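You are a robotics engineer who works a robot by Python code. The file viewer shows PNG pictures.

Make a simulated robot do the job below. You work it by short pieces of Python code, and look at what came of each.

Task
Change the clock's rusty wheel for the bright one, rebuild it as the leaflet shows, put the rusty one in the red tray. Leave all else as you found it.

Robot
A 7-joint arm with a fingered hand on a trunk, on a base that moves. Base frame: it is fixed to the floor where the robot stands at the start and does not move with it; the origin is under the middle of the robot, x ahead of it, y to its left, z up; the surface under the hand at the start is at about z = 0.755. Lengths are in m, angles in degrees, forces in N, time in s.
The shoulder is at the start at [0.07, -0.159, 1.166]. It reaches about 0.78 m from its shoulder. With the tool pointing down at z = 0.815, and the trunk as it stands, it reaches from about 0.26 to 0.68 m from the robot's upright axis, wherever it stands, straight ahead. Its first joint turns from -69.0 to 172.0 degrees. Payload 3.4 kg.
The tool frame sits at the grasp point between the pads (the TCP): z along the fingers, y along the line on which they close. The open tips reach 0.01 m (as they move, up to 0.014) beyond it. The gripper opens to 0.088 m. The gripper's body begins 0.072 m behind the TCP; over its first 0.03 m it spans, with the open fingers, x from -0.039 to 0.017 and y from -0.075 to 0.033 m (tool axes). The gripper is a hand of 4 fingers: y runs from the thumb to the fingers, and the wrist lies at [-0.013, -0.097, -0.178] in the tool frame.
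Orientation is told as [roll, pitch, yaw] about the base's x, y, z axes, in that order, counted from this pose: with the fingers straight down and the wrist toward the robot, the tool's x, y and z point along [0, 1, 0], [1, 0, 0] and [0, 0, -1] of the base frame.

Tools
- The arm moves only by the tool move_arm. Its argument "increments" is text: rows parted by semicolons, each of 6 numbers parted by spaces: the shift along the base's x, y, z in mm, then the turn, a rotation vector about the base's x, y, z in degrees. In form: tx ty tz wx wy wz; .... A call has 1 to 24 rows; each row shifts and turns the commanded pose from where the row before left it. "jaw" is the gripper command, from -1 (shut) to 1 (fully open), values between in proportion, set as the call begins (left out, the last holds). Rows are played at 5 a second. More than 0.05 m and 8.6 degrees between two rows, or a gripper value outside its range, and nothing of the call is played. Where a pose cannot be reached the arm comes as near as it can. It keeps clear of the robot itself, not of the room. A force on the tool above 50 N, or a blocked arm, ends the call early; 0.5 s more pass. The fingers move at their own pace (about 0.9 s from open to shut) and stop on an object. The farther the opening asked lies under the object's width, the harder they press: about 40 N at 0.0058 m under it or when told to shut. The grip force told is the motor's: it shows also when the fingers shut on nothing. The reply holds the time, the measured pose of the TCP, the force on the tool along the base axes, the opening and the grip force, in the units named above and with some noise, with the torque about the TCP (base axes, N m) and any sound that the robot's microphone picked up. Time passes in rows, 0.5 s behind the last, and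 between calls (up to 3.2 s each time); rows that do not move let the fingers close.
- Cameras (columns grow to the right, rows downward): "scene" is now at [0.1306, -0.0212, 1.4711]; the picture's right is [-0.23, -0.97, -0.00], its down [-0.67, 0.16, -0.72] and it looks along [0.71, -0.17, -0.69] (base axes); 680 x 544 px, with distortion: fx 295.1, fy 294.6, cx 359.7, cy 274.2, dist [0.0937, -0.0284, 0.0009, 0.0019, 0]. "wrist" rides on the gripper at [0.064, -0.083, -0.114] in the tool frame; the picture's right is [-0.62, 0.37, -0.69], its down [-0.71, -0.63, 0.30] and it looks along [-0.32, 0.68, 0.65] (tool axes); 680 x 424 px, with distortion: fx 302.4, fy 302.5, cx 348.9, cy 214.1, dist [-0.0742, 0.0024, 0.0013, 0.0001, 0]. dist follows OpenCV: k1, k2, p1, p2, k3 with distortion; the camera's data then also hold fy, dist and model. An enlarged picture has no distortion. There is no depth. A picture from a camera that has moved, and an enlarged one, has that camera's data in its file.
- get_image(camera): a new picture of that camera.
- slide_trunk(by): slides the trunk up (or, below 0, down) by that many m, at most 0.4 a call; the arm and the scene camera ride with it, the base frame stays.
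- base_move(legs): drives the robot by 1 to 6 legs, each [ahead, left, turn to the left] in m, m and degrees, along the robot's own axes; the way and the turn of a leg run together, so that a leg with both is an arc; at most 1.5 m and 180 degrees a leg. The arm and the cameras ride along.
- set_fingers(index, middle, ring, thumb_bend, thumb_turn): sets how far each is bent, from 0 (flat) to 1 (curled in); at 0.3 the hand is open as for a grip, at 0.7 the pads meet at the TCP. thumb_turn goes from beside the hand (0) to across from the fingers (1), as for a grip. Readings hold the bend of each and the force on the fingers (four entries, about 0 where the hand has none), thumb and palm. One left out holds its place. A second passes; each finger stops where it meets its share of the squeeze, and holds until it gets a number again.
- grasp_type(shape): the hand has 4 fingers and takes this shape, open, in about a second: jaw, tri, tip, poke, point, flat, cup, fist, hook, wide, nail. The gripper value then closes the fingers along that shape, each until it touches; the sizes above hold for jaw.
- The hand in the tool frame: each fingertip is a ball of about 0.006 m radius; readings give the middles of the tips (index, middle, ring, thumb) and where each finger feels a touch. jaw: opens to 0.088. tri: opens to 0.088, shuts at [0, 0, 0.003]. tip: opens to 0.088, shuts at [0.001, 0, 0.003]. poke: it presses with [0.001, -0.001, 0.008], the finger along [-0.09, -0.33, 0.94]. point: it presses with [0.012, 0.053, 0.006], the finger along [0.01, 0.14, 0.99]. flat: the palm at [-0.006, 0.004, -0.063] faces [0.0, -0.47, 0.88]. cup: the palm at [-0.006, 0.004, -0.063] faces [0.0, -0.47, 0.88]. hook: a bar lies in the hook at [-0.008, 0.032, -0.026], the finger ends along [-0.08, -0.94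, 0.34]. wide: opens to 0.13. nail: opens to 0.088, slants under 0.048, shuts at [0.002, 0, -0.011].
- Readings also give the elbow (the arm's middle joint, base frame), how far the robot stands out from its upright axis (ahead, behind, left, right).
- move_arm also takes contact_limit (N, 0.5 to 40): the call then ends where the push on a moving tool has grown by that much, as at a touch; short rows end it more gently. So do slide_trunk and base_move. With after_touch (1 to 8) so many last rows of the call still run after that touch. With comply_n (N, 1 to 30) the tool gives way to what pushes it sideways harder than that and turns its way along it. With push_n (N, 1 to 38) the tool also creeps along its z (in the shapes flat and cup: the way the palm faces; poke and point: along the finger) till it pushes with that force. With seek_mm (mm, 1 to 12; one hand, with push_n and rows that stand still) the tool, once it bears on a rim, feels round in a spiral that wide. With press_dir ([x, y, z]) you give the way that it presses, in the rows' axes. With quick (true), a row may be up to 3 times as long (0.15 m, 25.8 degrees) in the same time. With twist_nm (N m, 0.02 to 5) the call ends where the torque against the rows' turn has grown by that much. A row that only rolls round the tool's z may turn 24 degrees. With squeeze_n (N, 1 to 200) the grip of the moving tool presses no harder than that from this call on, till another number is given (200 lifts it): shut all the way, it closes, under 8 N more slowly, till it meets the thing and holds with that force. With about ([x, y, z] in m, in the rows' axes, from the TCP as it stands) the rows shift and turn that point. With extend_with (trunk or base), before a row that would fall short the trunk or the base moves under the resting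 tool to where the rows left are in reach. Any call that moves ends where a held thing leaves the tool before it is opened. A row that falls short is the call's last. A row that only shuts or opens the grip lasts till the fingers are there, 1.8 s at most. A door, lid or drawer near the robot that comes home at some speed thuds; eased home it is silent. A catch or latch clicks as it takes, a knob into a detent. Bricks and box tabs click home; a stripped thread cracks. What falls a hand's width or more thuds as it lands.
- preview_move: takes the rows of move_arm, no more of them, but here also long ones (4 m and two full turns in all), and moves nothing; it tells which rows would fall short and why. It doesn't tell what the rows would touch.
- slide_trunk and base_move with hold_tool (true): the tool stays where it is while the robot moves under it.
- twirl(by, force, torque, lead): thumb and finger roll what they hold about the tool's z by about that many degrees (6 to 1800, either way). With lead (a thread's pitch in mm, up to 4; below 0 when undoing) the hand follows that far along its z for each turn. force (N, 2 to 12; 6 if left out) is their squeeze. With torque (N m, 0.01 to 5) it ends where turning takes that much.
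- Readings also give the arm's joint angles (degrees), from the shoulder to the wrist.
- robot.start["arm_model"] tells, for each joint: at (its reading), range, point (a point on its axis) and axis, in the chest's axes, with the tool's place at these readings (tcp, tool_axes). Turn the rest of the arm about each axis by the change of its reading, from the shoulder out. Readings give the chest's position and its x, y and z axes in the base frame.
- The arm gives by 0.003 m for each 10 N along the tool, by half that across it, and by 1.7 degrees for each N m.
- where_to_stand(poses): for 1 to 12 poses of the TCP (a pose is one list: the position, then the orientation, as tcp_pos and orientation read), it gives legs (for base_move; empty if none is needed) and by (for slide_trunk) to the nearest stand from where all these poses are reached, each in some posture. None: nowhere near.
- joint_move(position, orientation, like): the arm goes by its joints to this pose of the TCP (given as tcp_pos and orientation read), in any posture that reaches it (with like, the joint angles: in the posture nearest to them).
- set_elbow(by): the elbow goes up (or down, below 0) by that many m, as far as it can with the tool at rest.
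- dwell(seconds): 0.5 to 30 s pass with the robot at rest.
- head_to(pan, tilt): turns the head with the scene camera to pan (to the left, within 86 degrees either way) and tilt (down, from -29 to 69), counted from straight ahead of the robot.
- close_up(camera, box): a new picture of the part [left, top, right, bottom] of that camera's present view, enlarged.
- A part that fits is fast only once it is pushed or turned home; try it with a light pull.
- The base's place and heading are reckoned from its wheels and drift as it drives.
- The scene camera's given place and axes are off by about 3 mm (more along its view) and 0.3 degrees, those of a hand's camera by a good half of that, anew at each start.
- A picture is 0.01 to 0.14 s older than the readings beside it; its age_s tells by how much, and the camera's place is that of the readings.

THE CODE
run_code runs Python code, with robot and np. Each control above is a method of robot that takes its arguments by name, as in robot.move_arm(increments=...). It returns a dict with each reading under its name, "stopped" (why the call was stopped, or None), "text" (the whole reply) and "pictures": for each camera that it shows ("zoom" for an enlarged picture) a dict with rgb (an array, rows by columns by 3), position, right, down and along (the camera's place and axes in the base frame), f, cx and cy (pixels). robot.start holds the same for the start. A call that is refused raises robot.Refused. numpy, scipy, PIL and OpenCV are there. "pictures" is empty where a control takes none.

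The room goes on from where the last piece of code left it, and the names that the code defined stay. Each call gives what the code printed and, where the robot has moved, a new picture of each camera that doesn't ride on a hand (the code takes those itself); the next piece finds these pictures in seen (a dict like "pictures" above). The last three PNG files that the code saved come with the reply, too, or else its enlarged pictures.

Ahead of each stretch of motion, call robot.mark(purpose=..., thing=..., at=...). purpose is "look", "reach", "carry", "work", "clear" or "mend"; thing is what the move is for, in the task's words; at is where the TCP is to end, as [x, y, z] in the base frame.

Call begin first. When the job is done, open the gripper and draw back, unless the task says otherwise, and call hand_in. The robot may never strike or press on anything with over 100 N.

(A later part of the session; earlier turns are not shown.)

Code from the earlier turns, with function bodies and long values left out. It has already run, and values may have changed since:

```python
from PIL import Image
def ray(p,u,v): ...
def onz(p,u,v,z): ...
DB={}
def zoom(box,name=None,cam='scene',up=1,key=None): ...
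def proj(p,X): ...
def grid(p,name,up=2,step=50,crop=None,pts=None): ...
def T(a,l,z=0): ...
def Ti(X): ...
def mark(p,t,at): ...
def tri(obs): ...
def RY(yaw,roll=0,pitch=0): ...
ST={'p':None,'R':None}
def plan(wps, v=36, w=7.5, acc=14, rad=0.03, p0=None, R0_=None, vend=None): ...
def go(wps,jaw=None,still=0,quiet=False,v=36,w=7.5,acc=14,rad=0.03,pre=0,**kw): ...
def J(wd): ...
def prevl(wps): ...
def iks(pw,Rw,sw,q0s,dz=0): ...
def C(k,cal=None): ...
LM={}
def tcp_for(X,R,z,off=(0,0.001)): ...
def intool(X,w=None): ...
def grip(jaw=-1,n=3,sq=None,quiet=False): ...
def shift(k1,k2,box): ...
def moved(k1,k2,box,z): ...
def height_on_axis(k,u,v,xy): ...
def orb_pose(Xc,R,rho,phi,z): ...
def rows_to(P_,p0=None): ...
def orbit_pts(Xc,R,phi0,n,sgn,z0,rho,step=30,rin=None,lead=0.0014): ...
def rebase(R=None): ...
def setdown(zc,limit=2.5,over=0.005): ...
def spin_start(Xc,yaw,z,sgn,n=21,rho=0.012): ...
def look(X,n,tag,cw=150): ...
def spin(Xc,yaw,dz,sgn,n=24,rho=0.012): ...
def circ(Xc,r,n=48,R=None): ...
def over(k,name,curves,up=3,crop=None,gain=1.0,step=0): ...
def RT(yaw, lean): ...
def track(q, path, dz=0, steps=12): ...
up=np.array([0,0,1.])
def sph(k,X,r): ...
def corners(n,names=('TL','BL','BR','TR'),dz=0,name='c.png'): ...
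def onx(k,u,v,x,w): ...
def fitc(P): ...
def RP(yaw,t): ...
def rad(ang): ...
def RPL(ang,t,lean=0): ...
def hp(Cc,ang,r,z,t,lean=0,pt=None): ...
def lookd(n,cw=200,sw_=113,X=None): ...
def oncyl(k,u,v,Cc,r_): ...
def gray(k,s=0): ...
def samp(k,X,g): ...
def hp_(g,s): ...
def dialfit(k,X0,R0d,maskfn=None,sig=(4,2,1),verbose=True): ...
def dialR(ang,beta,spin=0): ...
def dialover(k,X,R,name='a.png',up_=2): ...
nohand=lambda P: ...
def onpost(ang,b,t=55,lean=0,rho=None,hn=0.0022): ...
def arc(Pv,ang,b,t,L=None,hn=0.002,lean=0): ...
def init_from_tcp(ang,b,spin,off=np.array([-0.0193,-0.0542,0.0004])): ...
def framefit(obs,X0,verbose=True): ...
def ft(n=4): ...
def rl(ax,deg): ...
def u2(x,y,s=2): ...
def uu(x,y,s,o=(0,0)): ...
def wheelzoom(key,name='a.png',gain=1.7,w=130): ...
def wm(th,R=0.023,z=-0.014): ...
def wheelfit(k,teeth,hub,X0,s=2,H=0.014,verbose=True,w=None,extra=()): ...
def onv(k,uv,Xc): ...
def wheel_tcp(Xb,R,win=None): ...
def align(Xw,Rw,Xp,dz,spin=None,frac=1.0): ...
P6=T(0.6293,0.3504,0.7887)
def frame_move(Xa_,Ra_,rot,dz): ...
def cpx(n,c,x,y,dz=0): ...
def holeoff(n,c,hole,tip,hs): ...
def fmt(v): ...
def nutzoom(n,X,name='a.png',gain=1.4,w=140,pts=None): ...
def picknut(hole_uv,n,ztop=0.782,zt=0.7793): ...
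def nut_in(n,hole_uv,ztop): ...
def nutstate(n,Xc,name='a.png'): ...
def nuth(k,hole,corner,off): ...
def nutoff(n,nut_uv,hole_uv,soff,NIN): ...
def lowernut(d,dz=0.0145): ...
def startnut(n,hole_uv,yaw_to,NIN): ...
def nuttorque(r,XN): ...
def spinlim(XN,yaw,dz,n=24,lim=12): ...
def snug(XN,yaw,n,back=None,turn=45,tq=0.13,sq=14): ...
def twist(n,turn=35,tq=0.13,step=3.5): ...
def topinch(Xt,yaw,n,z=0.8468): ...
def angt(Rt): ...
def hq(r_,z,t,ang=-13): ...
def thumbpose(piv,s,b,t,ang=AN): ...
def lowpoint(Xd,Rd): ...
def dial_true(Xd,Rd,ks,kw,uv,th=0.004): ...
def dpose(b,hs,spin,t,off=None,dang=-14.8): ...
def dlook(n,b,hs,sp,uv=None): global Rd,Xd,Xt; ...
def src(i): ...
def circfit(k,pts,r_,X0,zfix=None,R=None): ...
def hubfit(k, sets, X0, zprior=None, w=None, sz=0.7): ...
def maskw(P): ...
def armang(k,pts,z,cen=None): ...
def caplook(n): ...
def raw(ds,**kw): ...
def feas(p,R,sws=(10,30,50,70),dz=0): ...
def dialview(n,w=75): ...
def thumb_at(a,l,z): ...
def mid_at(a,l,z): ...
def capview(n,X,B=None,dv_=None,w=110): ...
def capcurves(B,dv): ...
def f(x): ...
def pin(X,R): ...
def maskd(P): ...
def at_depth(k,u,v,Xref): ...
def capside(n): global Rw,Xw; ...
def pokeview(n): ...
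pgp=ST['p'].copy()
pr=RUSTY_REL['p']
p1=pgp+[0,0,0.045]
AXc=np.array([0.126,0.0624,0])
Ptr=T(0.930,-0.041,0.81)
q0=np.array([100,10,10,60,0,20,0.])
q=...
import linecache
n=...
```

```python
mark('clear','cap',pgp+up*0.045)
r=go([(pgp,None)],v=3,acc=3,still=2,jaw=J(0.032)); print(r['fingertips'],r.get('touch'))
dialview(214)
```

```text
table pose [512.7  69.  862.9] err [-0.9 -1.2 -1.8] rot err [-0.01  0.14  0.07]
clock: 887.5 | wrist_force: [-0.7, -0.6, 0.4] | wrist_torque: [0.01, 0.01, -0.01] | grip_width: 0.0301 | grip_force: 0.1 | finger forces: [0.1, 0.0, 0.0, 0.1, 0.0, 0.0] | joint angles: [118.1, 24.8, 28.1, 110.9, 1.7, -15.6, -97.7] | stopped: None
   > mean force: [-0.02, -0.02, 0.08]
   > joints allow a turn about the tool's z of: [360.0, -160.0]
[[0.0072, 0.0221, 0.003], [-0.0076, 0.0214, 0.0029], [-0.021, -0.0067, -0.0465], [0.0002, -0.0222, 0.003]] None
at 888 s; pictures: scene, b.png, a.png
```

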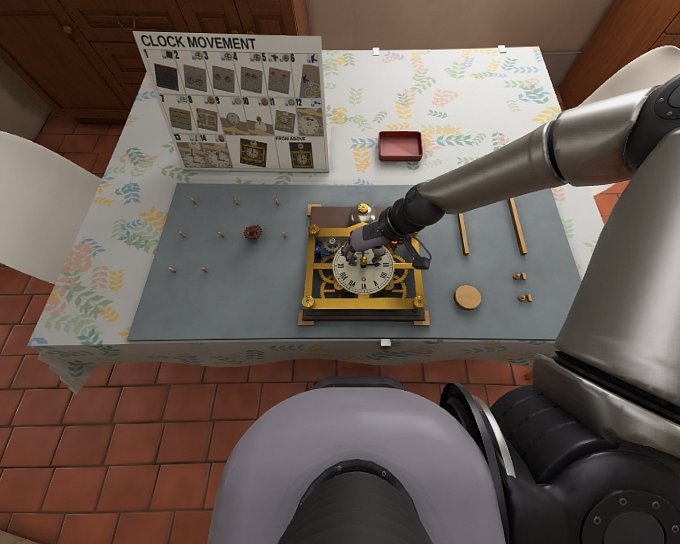

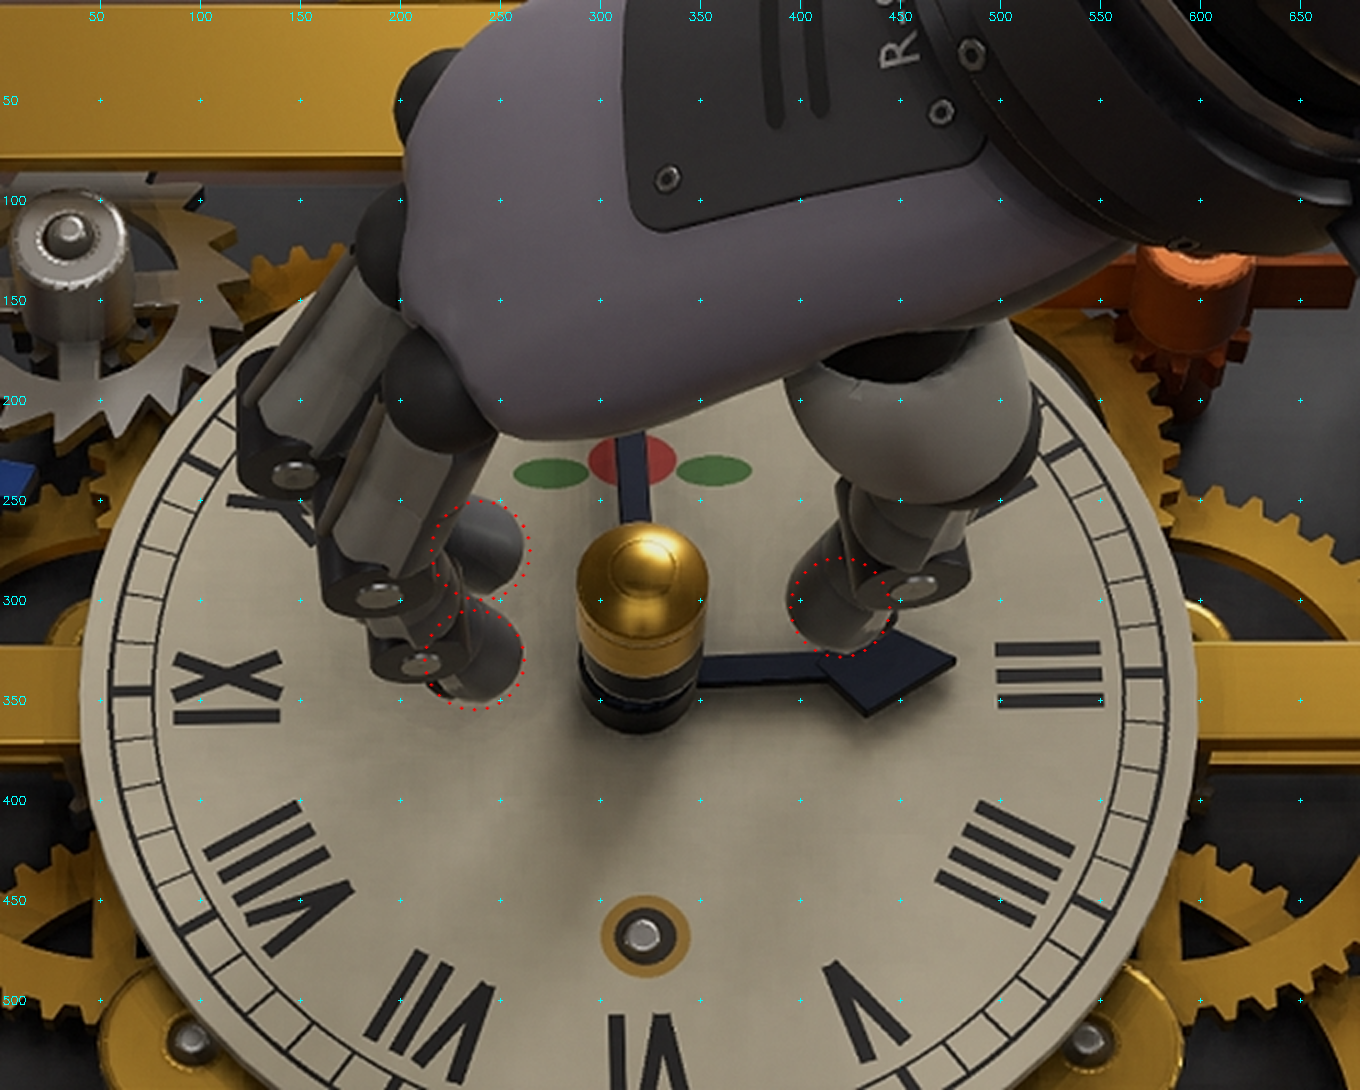

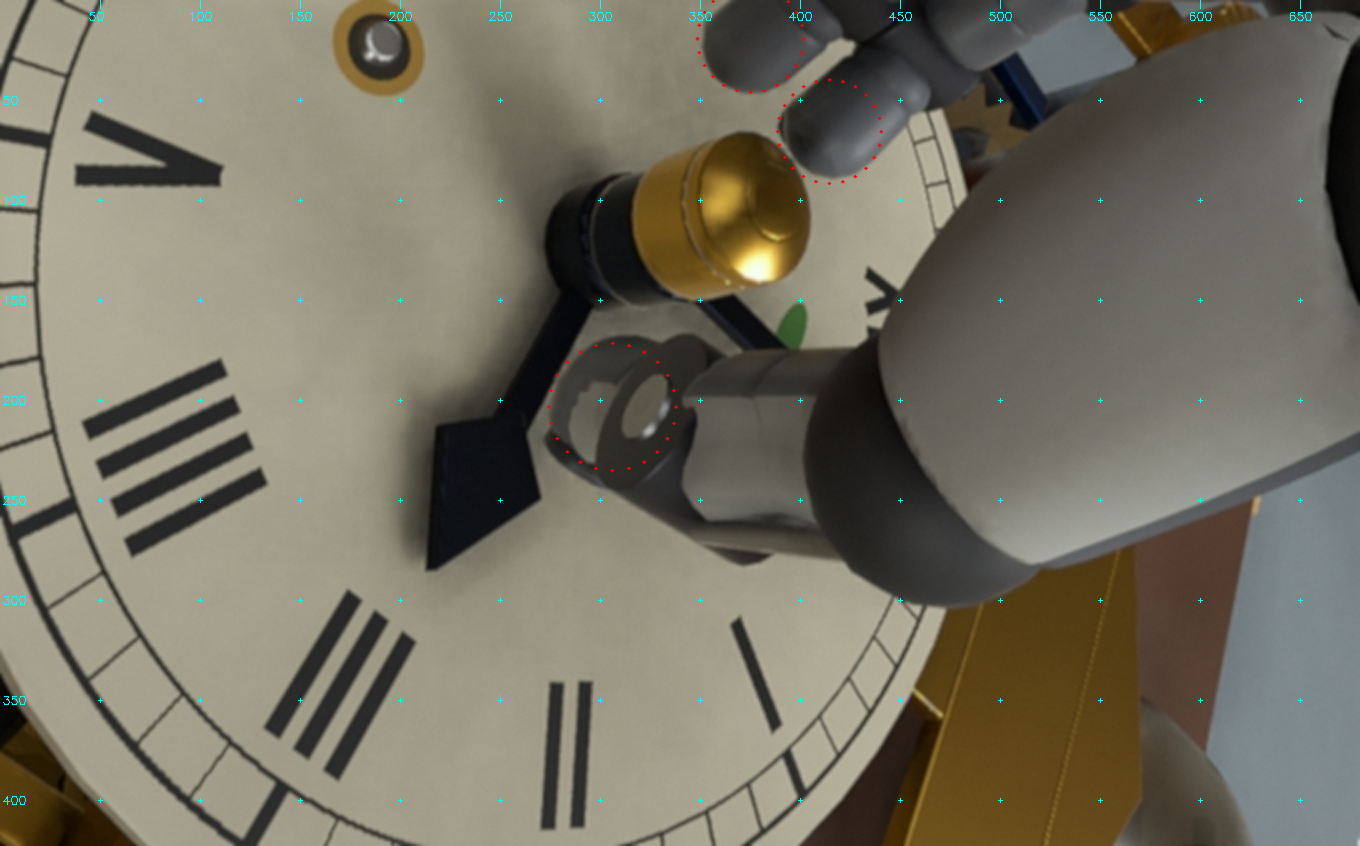

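```python
RRW=RY(50); HUB=np.r_[P6[:2],0.810]
ph=tcp_for(HUB,RRW,0.828,off=(-0.001,0.0))+T(0,0.0015,0)
mark('reach','rusty wheel',ph-up*0.021)
wps=[(ST['p']+up*0.048,None),(np.r_[ph[:2],0.905]+T(-0.005,-0.012,0),RRW),(ph,RRW)]
print(prevl(wps+[(ph-up*0.022,None)]),len(plan(wps,v=36,acc=12,rad=0.02)[0]))
r=go(wps,v=36,acc=12,rad=0.02,still=1); print(r['fingertips'])
look(HUB,215,'r',cw=170)
```

```text
every row is in reach 15
table pose [626.8 352.7 827.2] err [-1.7  0.2 -0.8] rot err [-0.22  0.55 -0.09]
clock: 892.6 | wrist_force: [0.6, 0.0, 0.1] | wrist_torque: [0.02, 0.01, -0.03] | grip_width: 0.0311 | grip_force: 0.0 | finger forces: [0.0, 0.0, 0.0, 0.0, 0.1, 0.0] | joint angles: [79.6, -18.3, 66.2, 45.4, -97.8, -33.9, 24.5] | stopped: None
   > joints allow a turn about the tool's z of: [20.0, 0.0]
[[0.0073, 0.0221, 0.0023], [-0.0076, 0.0214, 0.0029], [-0.021, -0.0067, -0.0465], [0.0002, -0.0222, 0.003]]
at 893 s; pictures: scene, a.png, b.png
```

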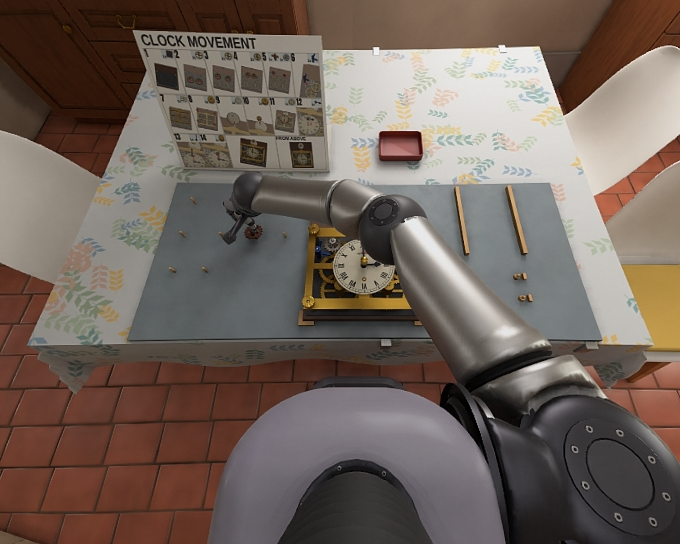

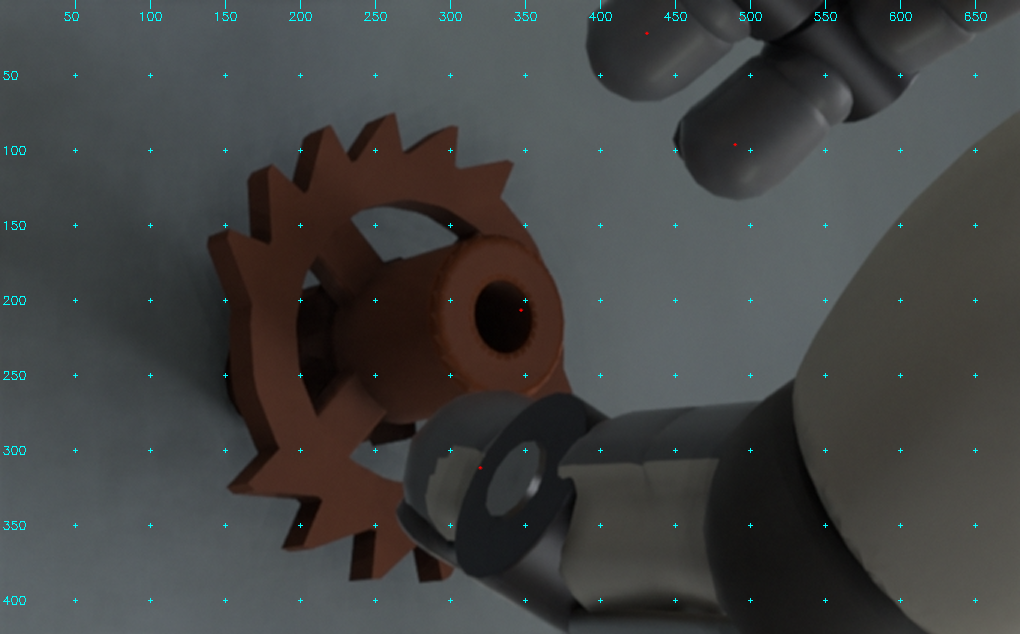

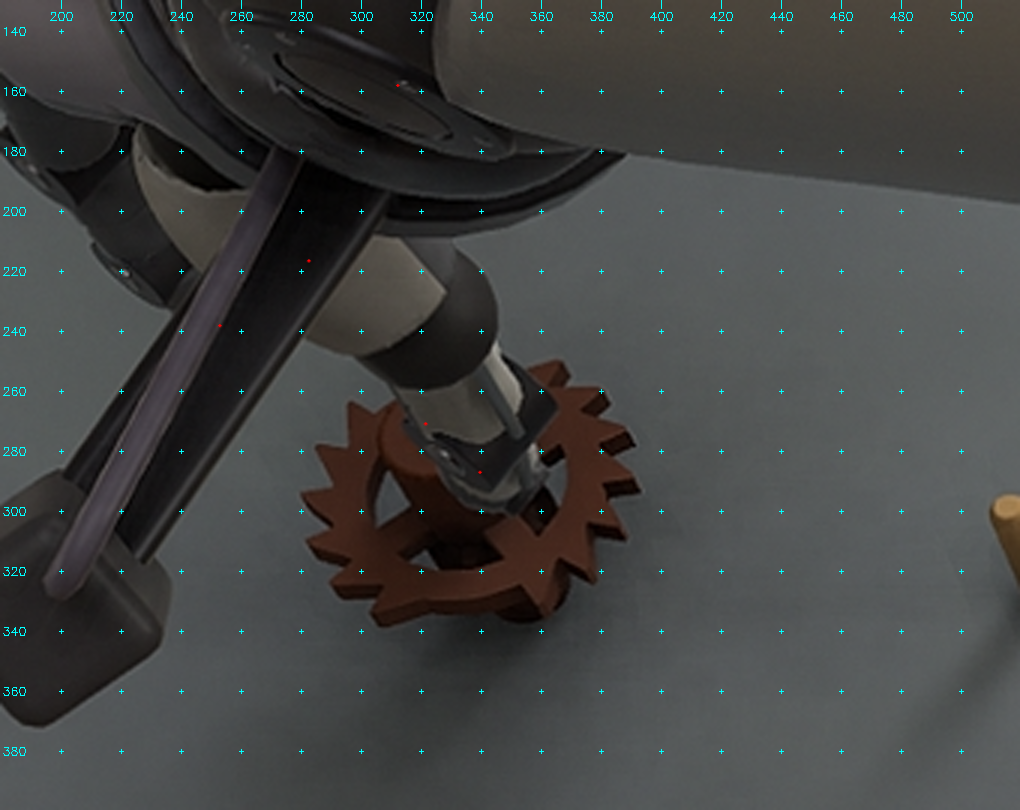

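```python
for z in (0.808,0.809,0.810,0.811):
    X=onz(C('w215_r'),335.5,210.5,z); print(z,(Ti(X)*1000).round(1),intool(X))
print(tri([(C('w215_r'),335.5,210.5),(C('s213_r'),312.8,258.3)]), Ti(tri([(C('w215_r'),335.5,210.5),(C('s213_r'),312.8,258.3)])[0]))
print(prevl([(ST['p']-up*0.021,None)]))
```

```text
0.808 [628.8 350.1 808. ] [-3.23 -0.59 19.19]
0.809 [628. 350. 809.] [-2.71 -1.21 18.2 ]
0.81 [627.2 349.8 810. ] [-2.2  -1.83 17.21]
0.811 [626.4 349.7 811. ] [-1.69 -2.45 16.21]
(array([0.68257033, 0.22634968, 0.80940551]), [np.float64(0.4), np.float64(0.4)]) [0.62814936 0.35009259 0.80940551]
every row is in reach
at 893 s; pictures: scene
```

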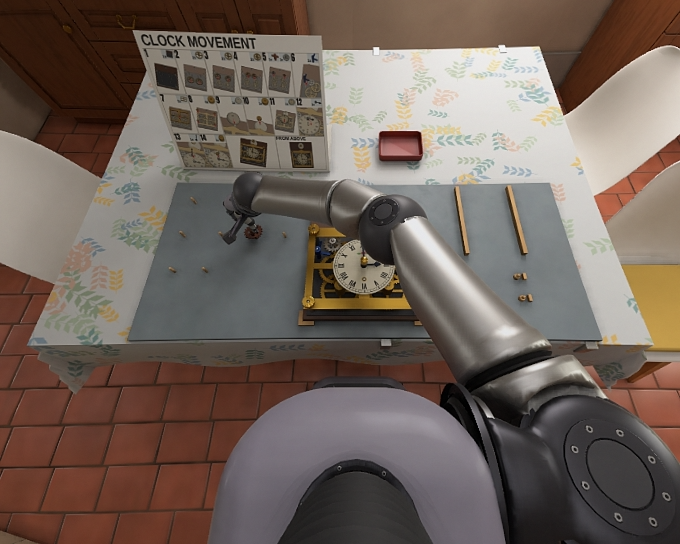

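```python
p=ST['p']+RRW@np.array([-0.0018,-0.0010,0])
r=go([(p-up*0.008,None),(p-up*0.0208,None)],v=5,acc=4,still=0,contact_limit=3,rad=0.004); print(r.get('touch'))
if r['stopped'] is None:
    r=grip(-1,5,4); print(r.get('touch'))
    wheelzoom('w216_w',gain=1.5); DB['w216']=ST['w']
```

```text
table pose [627.1 349.3 805.8] err [-2.1 -1.3 -1.4] rot err [-0.33  0.47 -0.13]
clock: 894.2 | wrist_force: [0.3, 0.0, 0.8] | wrist_torque: [0.01, -0.04, -0.01] | grip_width: 0.0311 | grip_force: 0.1 | finger forces: [0.0, 0.0, 0.0, 0.0, 0.0, 0.2] | joint angles: [76.2, -19.8, 65.1, 40.8, -96.9, -32.0, 21.4] | stopped: None
   > joints allow a turn about the tool's z of: [10.0, 0.0]
None
table pose [626.8 349.4 805.7] err [-2.4 -1.3 -1.5] rot err [-0.35  0.48 -0.12]
clock: 896.3 | wrist_force: [-0.6, -0.2, -0.9] | wrist_torque: [-0.02, 0.01, 0.01] | grip_width: 0.0059 | grip_force: 3.1 | finger forces: [1.6, 2.2, 0.1, 0.1, 3.3, 0.0] | joint angles: [76.2, -19.8, 65.1, 40.9, -96.9, -32.0, 21.5] | stopped: None
   > mean force: [-0.17, 0.04, -0.02]
   > touch: [[0.0033, 0.0045, 0.0042], [-0.0059, 0.0058, 0.0029], -, [-0.0011, -0.0072, 0.0025]]
   > joints allow a turn about the tool's z of: [10.0, 0.0]
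   tips [[0.0074, 0.0078, 0.0042], [-0.0065, 0.0113, 0.0041], [-0.0208, -0.004, -0.0501], [0.0, -0.0112, 0.0025]]
[[0.0033, 0.0045, 0.0042], [-0.0059, 0.0058, 0.0029], None, [-0.0011, -0.0072, 0.0025]]
at 896 s; pictures: scene, a.png
```

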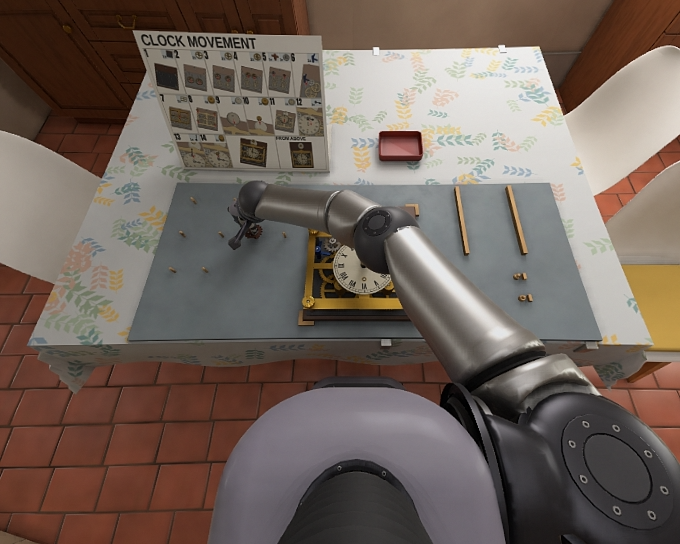

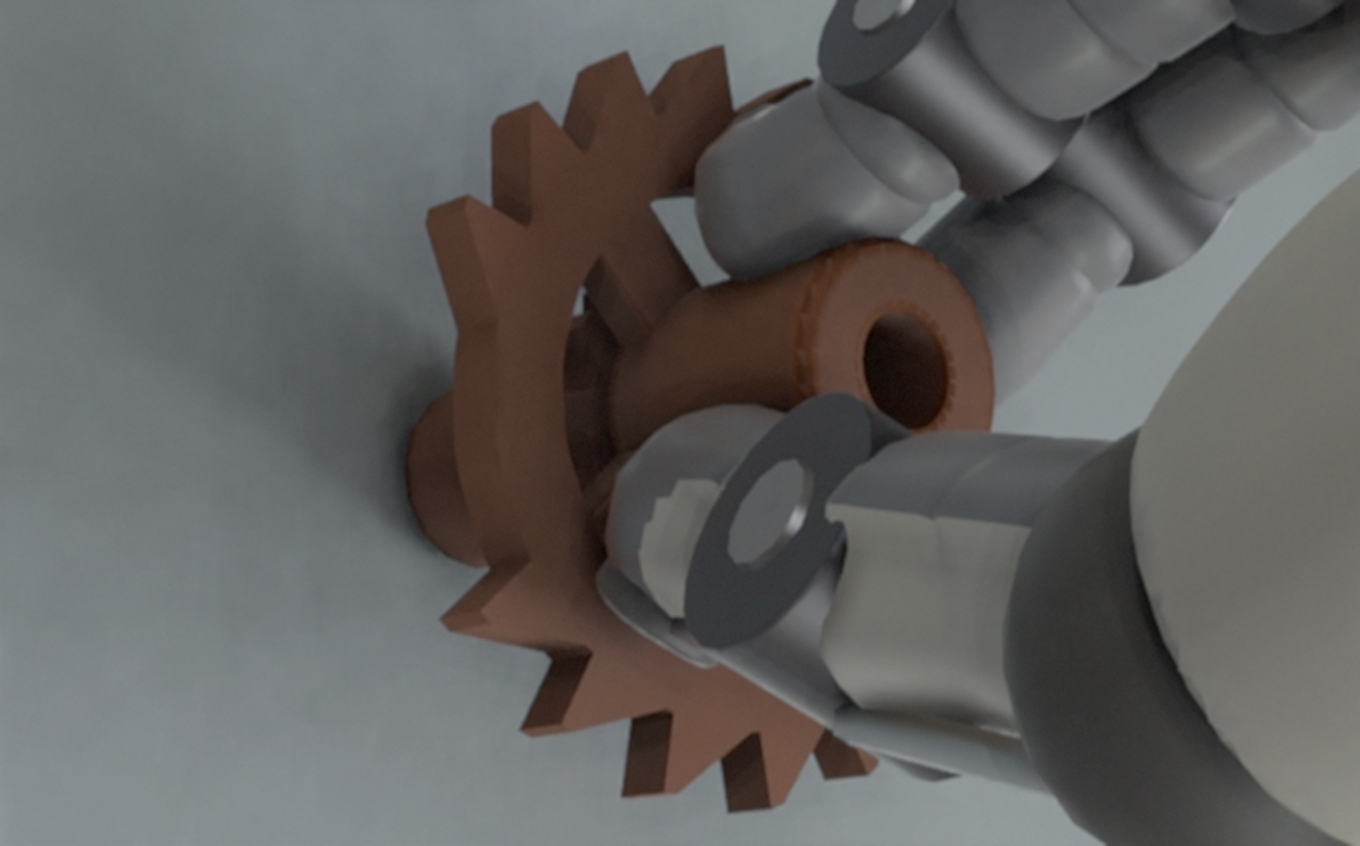

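```python
print({k:(Ti(v)*1000).round() for k,v in LM.items() if 'bell' in k.lower()})
qn=np.array(ST['last']['joint angles'])
for yaw in (20,30,40):
    pe=T(0.772,-0.041,0.91)
    path=[(np.r_[ST['p'][:2],0.935],RRW),(T(0.70,0.15,0.94),RY((50+yaw)/2)),(pe,RY(yaw)),(pe-up*0.11,RY(yaw))]
    print(yaw,prevl(path)); print(track(qn,path))
grid(DB['s0'],'a.png',up=2,step=0) if 's0' in DB else print([k for k in DB][:20])
```

```text
{'bellnut': array([678.,  71., 832.])}
20 every row is in reach
[(array([ 94., -13.,  72.,  59., -94., -42.,  28.]), np.float64(0.0), 72), (array([100.,  18.,  67.,  79., -98., -39.,  35.]), np.float64(0.0), 68), (array([ 94.,  33.,  67.,  66., -89., -36.,  18.]), np.float64(0.0), 70), (array([ 80.,  26.,  67.,  52., -88., -26.,  12.]), np.float64(0.0), 69)]
30 every row is in reach
[(array([ 94., -13.,  72.,  59., -94., -42.,  28.]), np.float64(0.0), 72), (array([ 98.,  19.,  69.,  78., -94., -39.,  25.]), np.float64(0.0), 71), (array([ 90.,  33.,  73.,  62., -80., -38.,  -4.]), np.float64(0.0), 76), (array([ 75.,  26.,  76.,  47., -76., -30., -16.]), np.float64(0.0), 77)]
40 every row is in reach
[(array([ 94., -13.,  72.,  59., -94., -42.,  28.]), np.float64(0.0), 72), (array([ 96.,  19.,  71.,  76., -89., -39.,  15.]), np.float64(0.0), 73), (array([ 86.,  32.,  81.,  56., -72., -44., -24.]), np.float64(0.0), 81), (array([ 72.,  23.,  85.,  38., -67., -37., -39.]), np.float64(0.0), 84)]
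['S0', 'W0', 's0_all', 's0_top', 's0_bl', 's0_br', 's0_tr', 's0_bright', 's0_rest', 's0_rails', 's0_tray', 'S1', 's1_all', 's1_top', 's1_bl', 's1_br', 's1_bright', 'S2', 's2_all', 's2_tl']
at 896 s; pictures: scene
```

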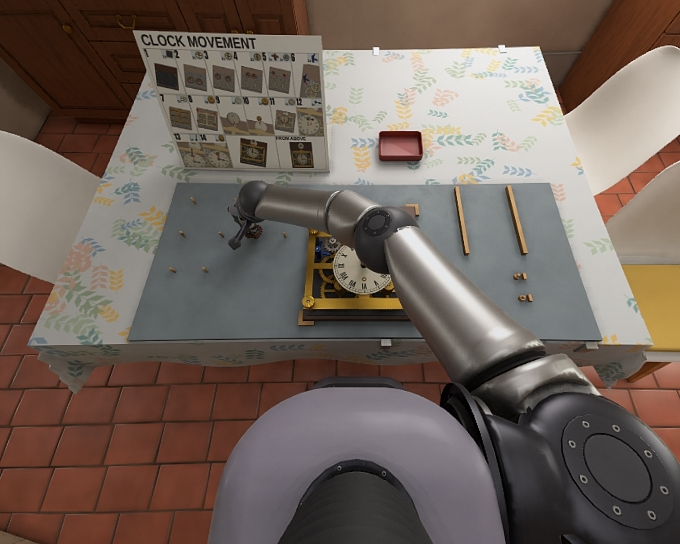

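```python
for k,nm in (('S0','a.png'),('S1','b.png')):
    p=DB[k]; pts=[]
    for a in np.arange(0.1,0.51,0.02):
        for l in (0.085-0.23,0.085+0.23): pts.append(T(a,l,0.0))
    for l in np.arange(-0.145,0.32,0.02): pts.append(T(0.5,l,0.0))
    grid(p,nm,up=2,step=0,pts=proj(p,np.array(pts)))
```

```text
at 896 s; pictures: a.png, b.png
```

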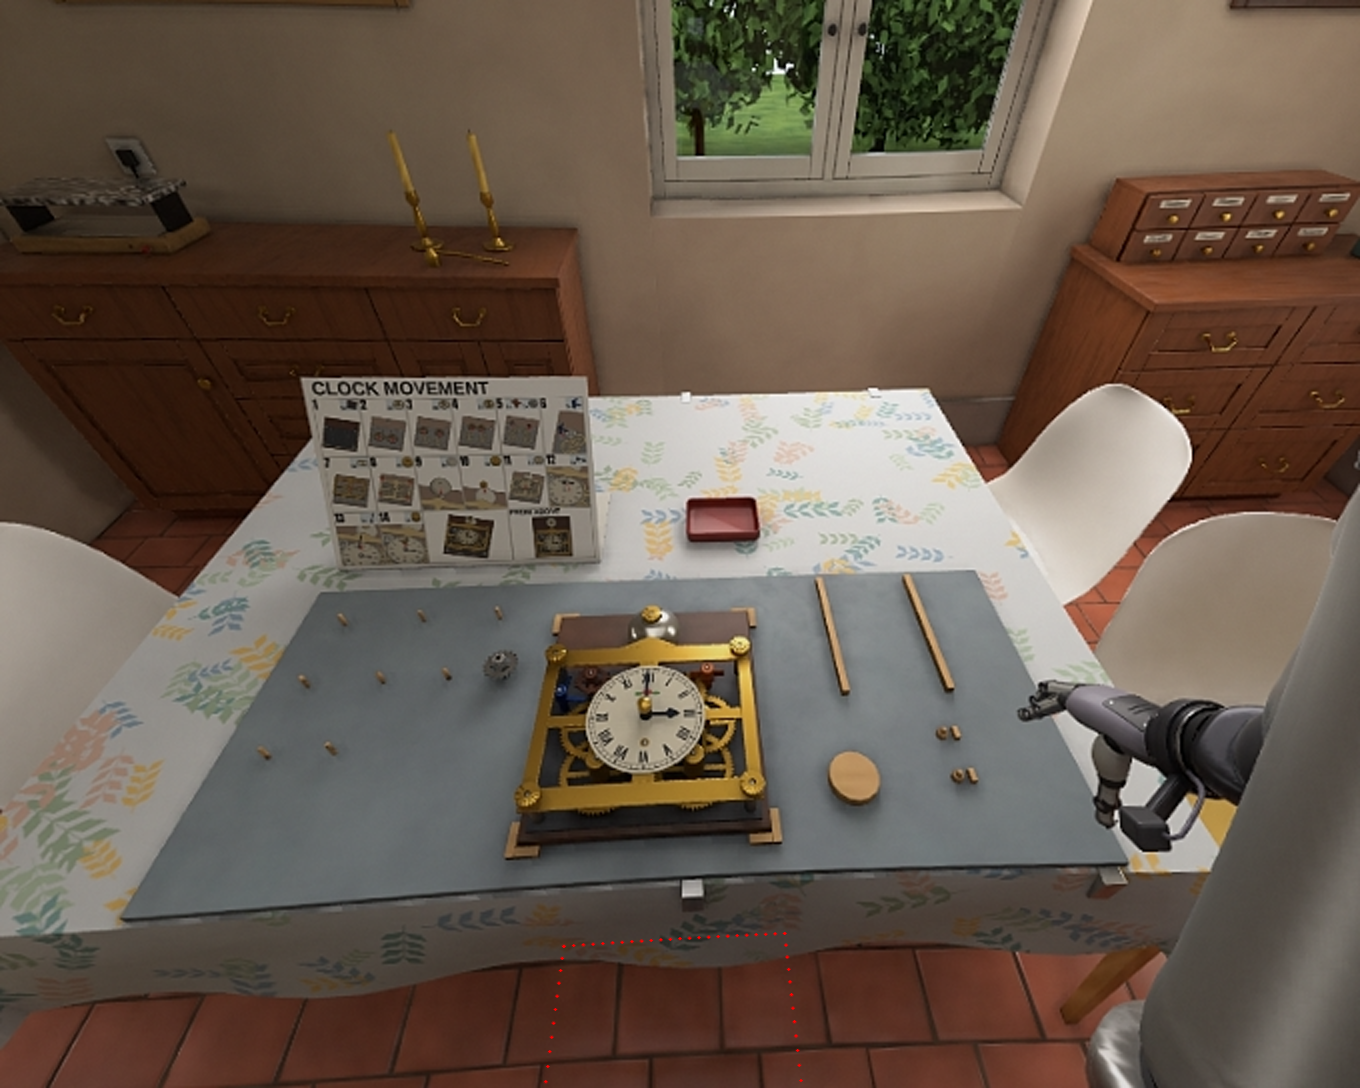

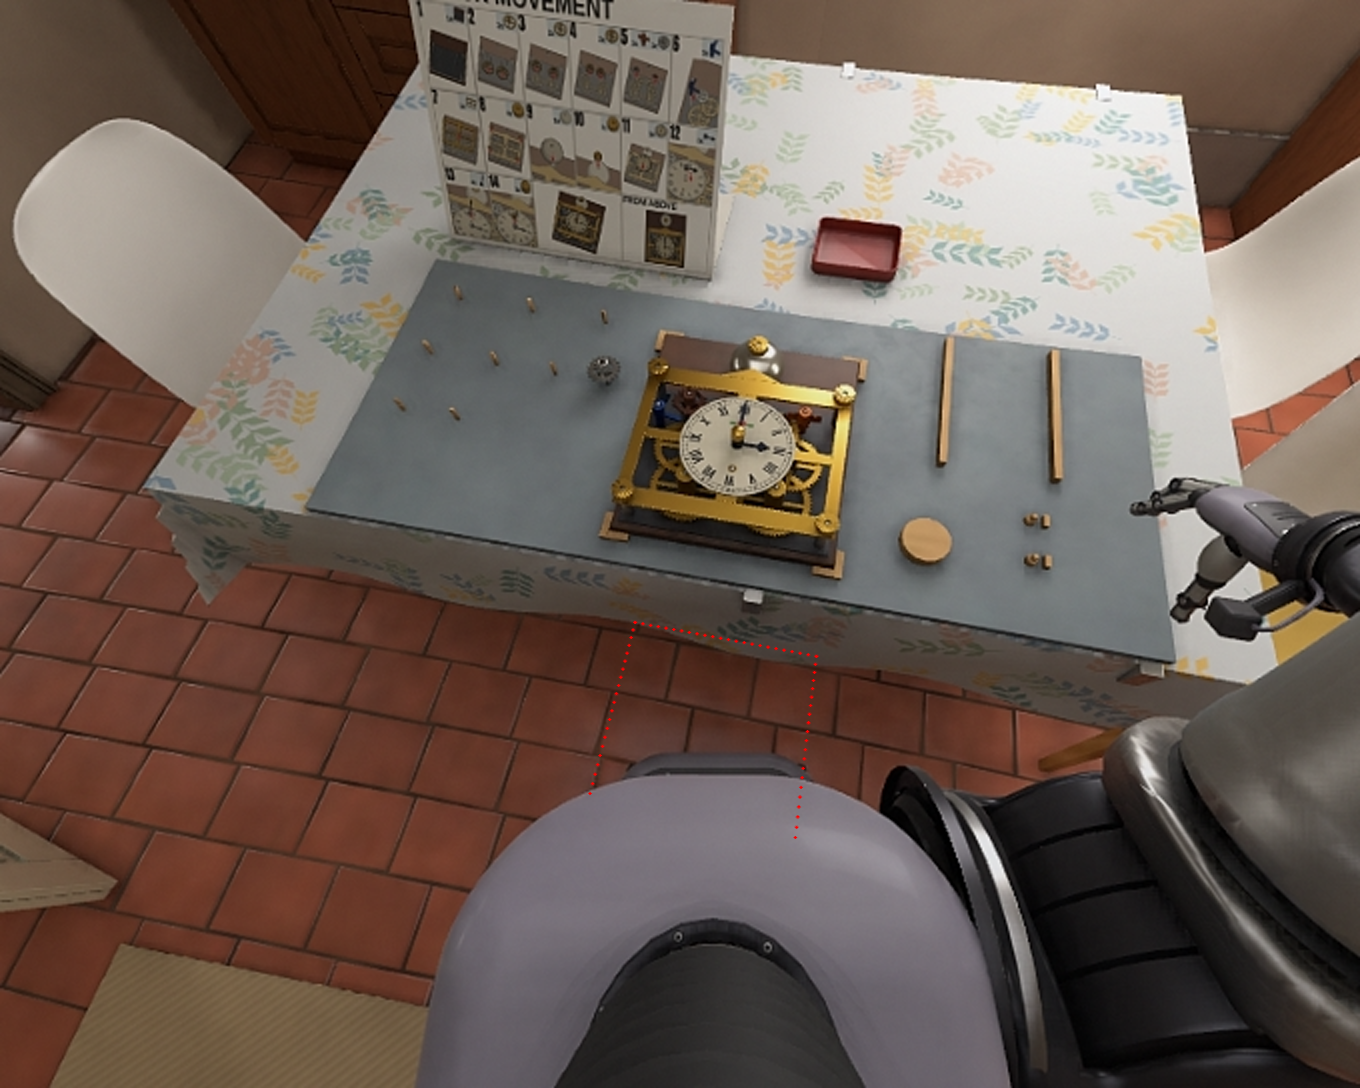

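```python
RTR=RY(18); pe=T(0.788,-0.041,0.895)
mark('carry','rusty wheel',T(0.930,-0.041,0.808))
r=go([(ST['p']+up*0.027,None)],v=5,acc=3,contact_limit=3,quiet=True); print(r['stopped'],r['wrist_force'],r['finger forces'],r.get('touch'))
if r['stopped'] is None:
    wps=[(np.r_[ST['p'][:2],0.925]+T(0.004,-0.012,0),RRW),(T(0.715,0.13,0.93),RY(33)),(pe,RTR)]
    t=prevl(wps+[(pe-up*0.095,None)]); print(t,len(plan(wps,v=30,acc=9,rad=0.04)[0]))
    if t.startswith('every'):
        r=go(wps,v=30,acc=9,rad=0.04); print(r['fingertips'],r.get('touch'))
        DB['w217']=ST['w']; Image.fromarray(ST['w']['rgb']).resize((1360,848),Image.LANCZOS).save('a.png')
```

```text
None [-0.2, 0.1, -0.2] [1.2, 2.9, 0.0, 0.0, 3.8, 0.0] [[0.0041, 0.004, 0.003], [-0.0069, 0.0077, 0.0036], None, [-0.0008, -0.0054, 0.0031]]
every row is in reach 20
table pose [787.  -42.3 894.1] err [-1.  -1.3 -0.9] rot err [0.11 0.43 0.1 ]
clock: 903.1 | wrist_force: [-0.1, -0.2, -0.4] | wrist_torque: [0.02, 0.02, 0.0] | grip_width: 0.0055 | grip_force: 3.8 | finger forces: [1.8, 3.3, 0.1, 0.1, 4.0, 0.0] | joint angles: [89.4, 28.7, 69.6, 57.7, -88.1, -36.4, 14.7] | stopped: None
   > touch: [[0.0043, 0.0044, 0.0033], [-0.0062, 0.0062, 0.0045], -, [-0.0009, -0.0064, 0.0024]]
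   > joints allow a turn about the tool's z of: [80.0, -30.0]
[[0.0064, 0.0067, 0.0031], [-0.007, 0.0107, 0.004], [-0.0208, -0.004, -0.0528], [-0.001, -0.0114, 0.0029]] [[0.0043, 0.0044, 0.0033], [-0.0062, 0.0062, 0.0045], None, [-0.0009, -0.0064, 0.0024]]
at 903 s; pictures: scene, a.png
```

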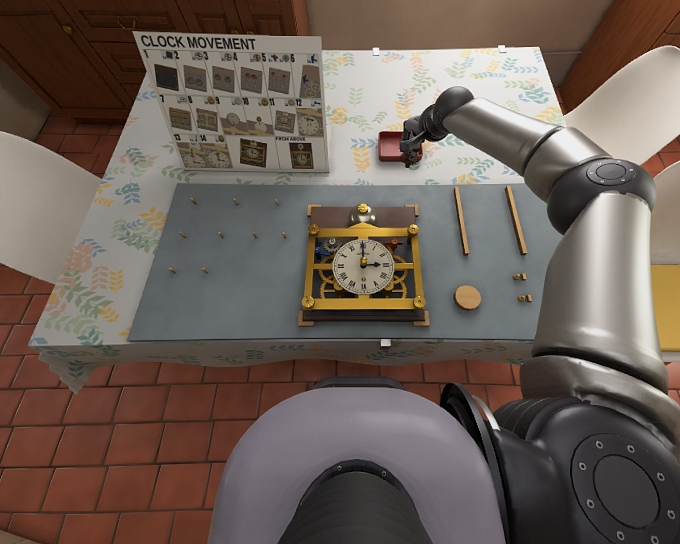

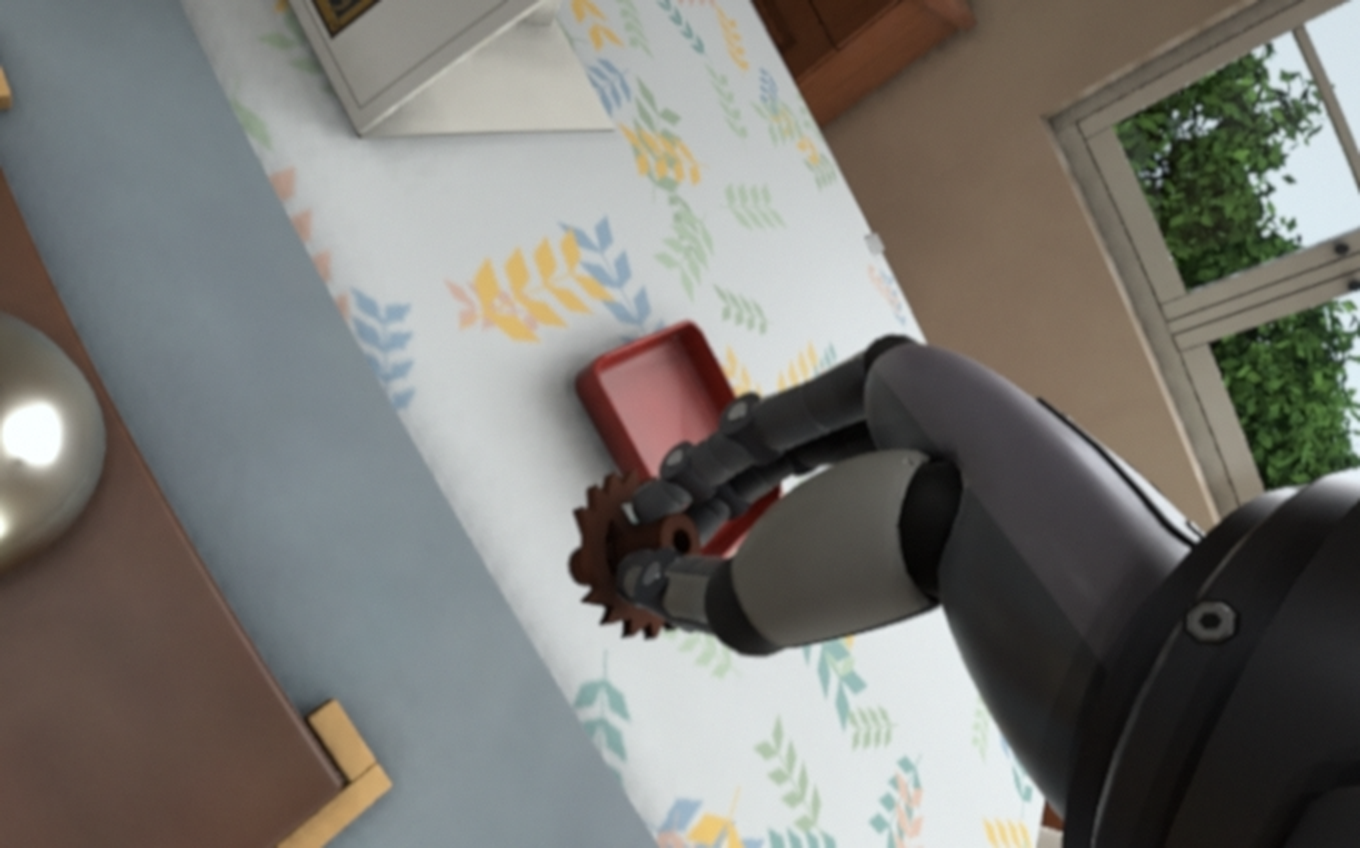

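```python
print(DB['s2_all']['f'],DB['s2_all']['cx'],DB['s2_all']['cy'],DB['s2_all']['rgb'].shape)
zoom([285,195,450,335],key='s217_all'); Image.fromarray(DB['s217_all']['rgb']).resize((1360,int(1360*DB['s217_all']['rgb'].shape[0]/680)),Image.LANCZOS).save('a.png')
im=DB['s2_all']['rgb']; Image.fromarray(im).resize((1360,int(1360*im.shape[0]/im.shape[1])),Image.LANCZOS).save('b.png')
zoom([130,25,335,180],name='c.png',up=2)
```

```text
1195.9 311.3 319.6 (545, 680, 3)
at 903 s; pictures: a.png, b.png, c.png
```

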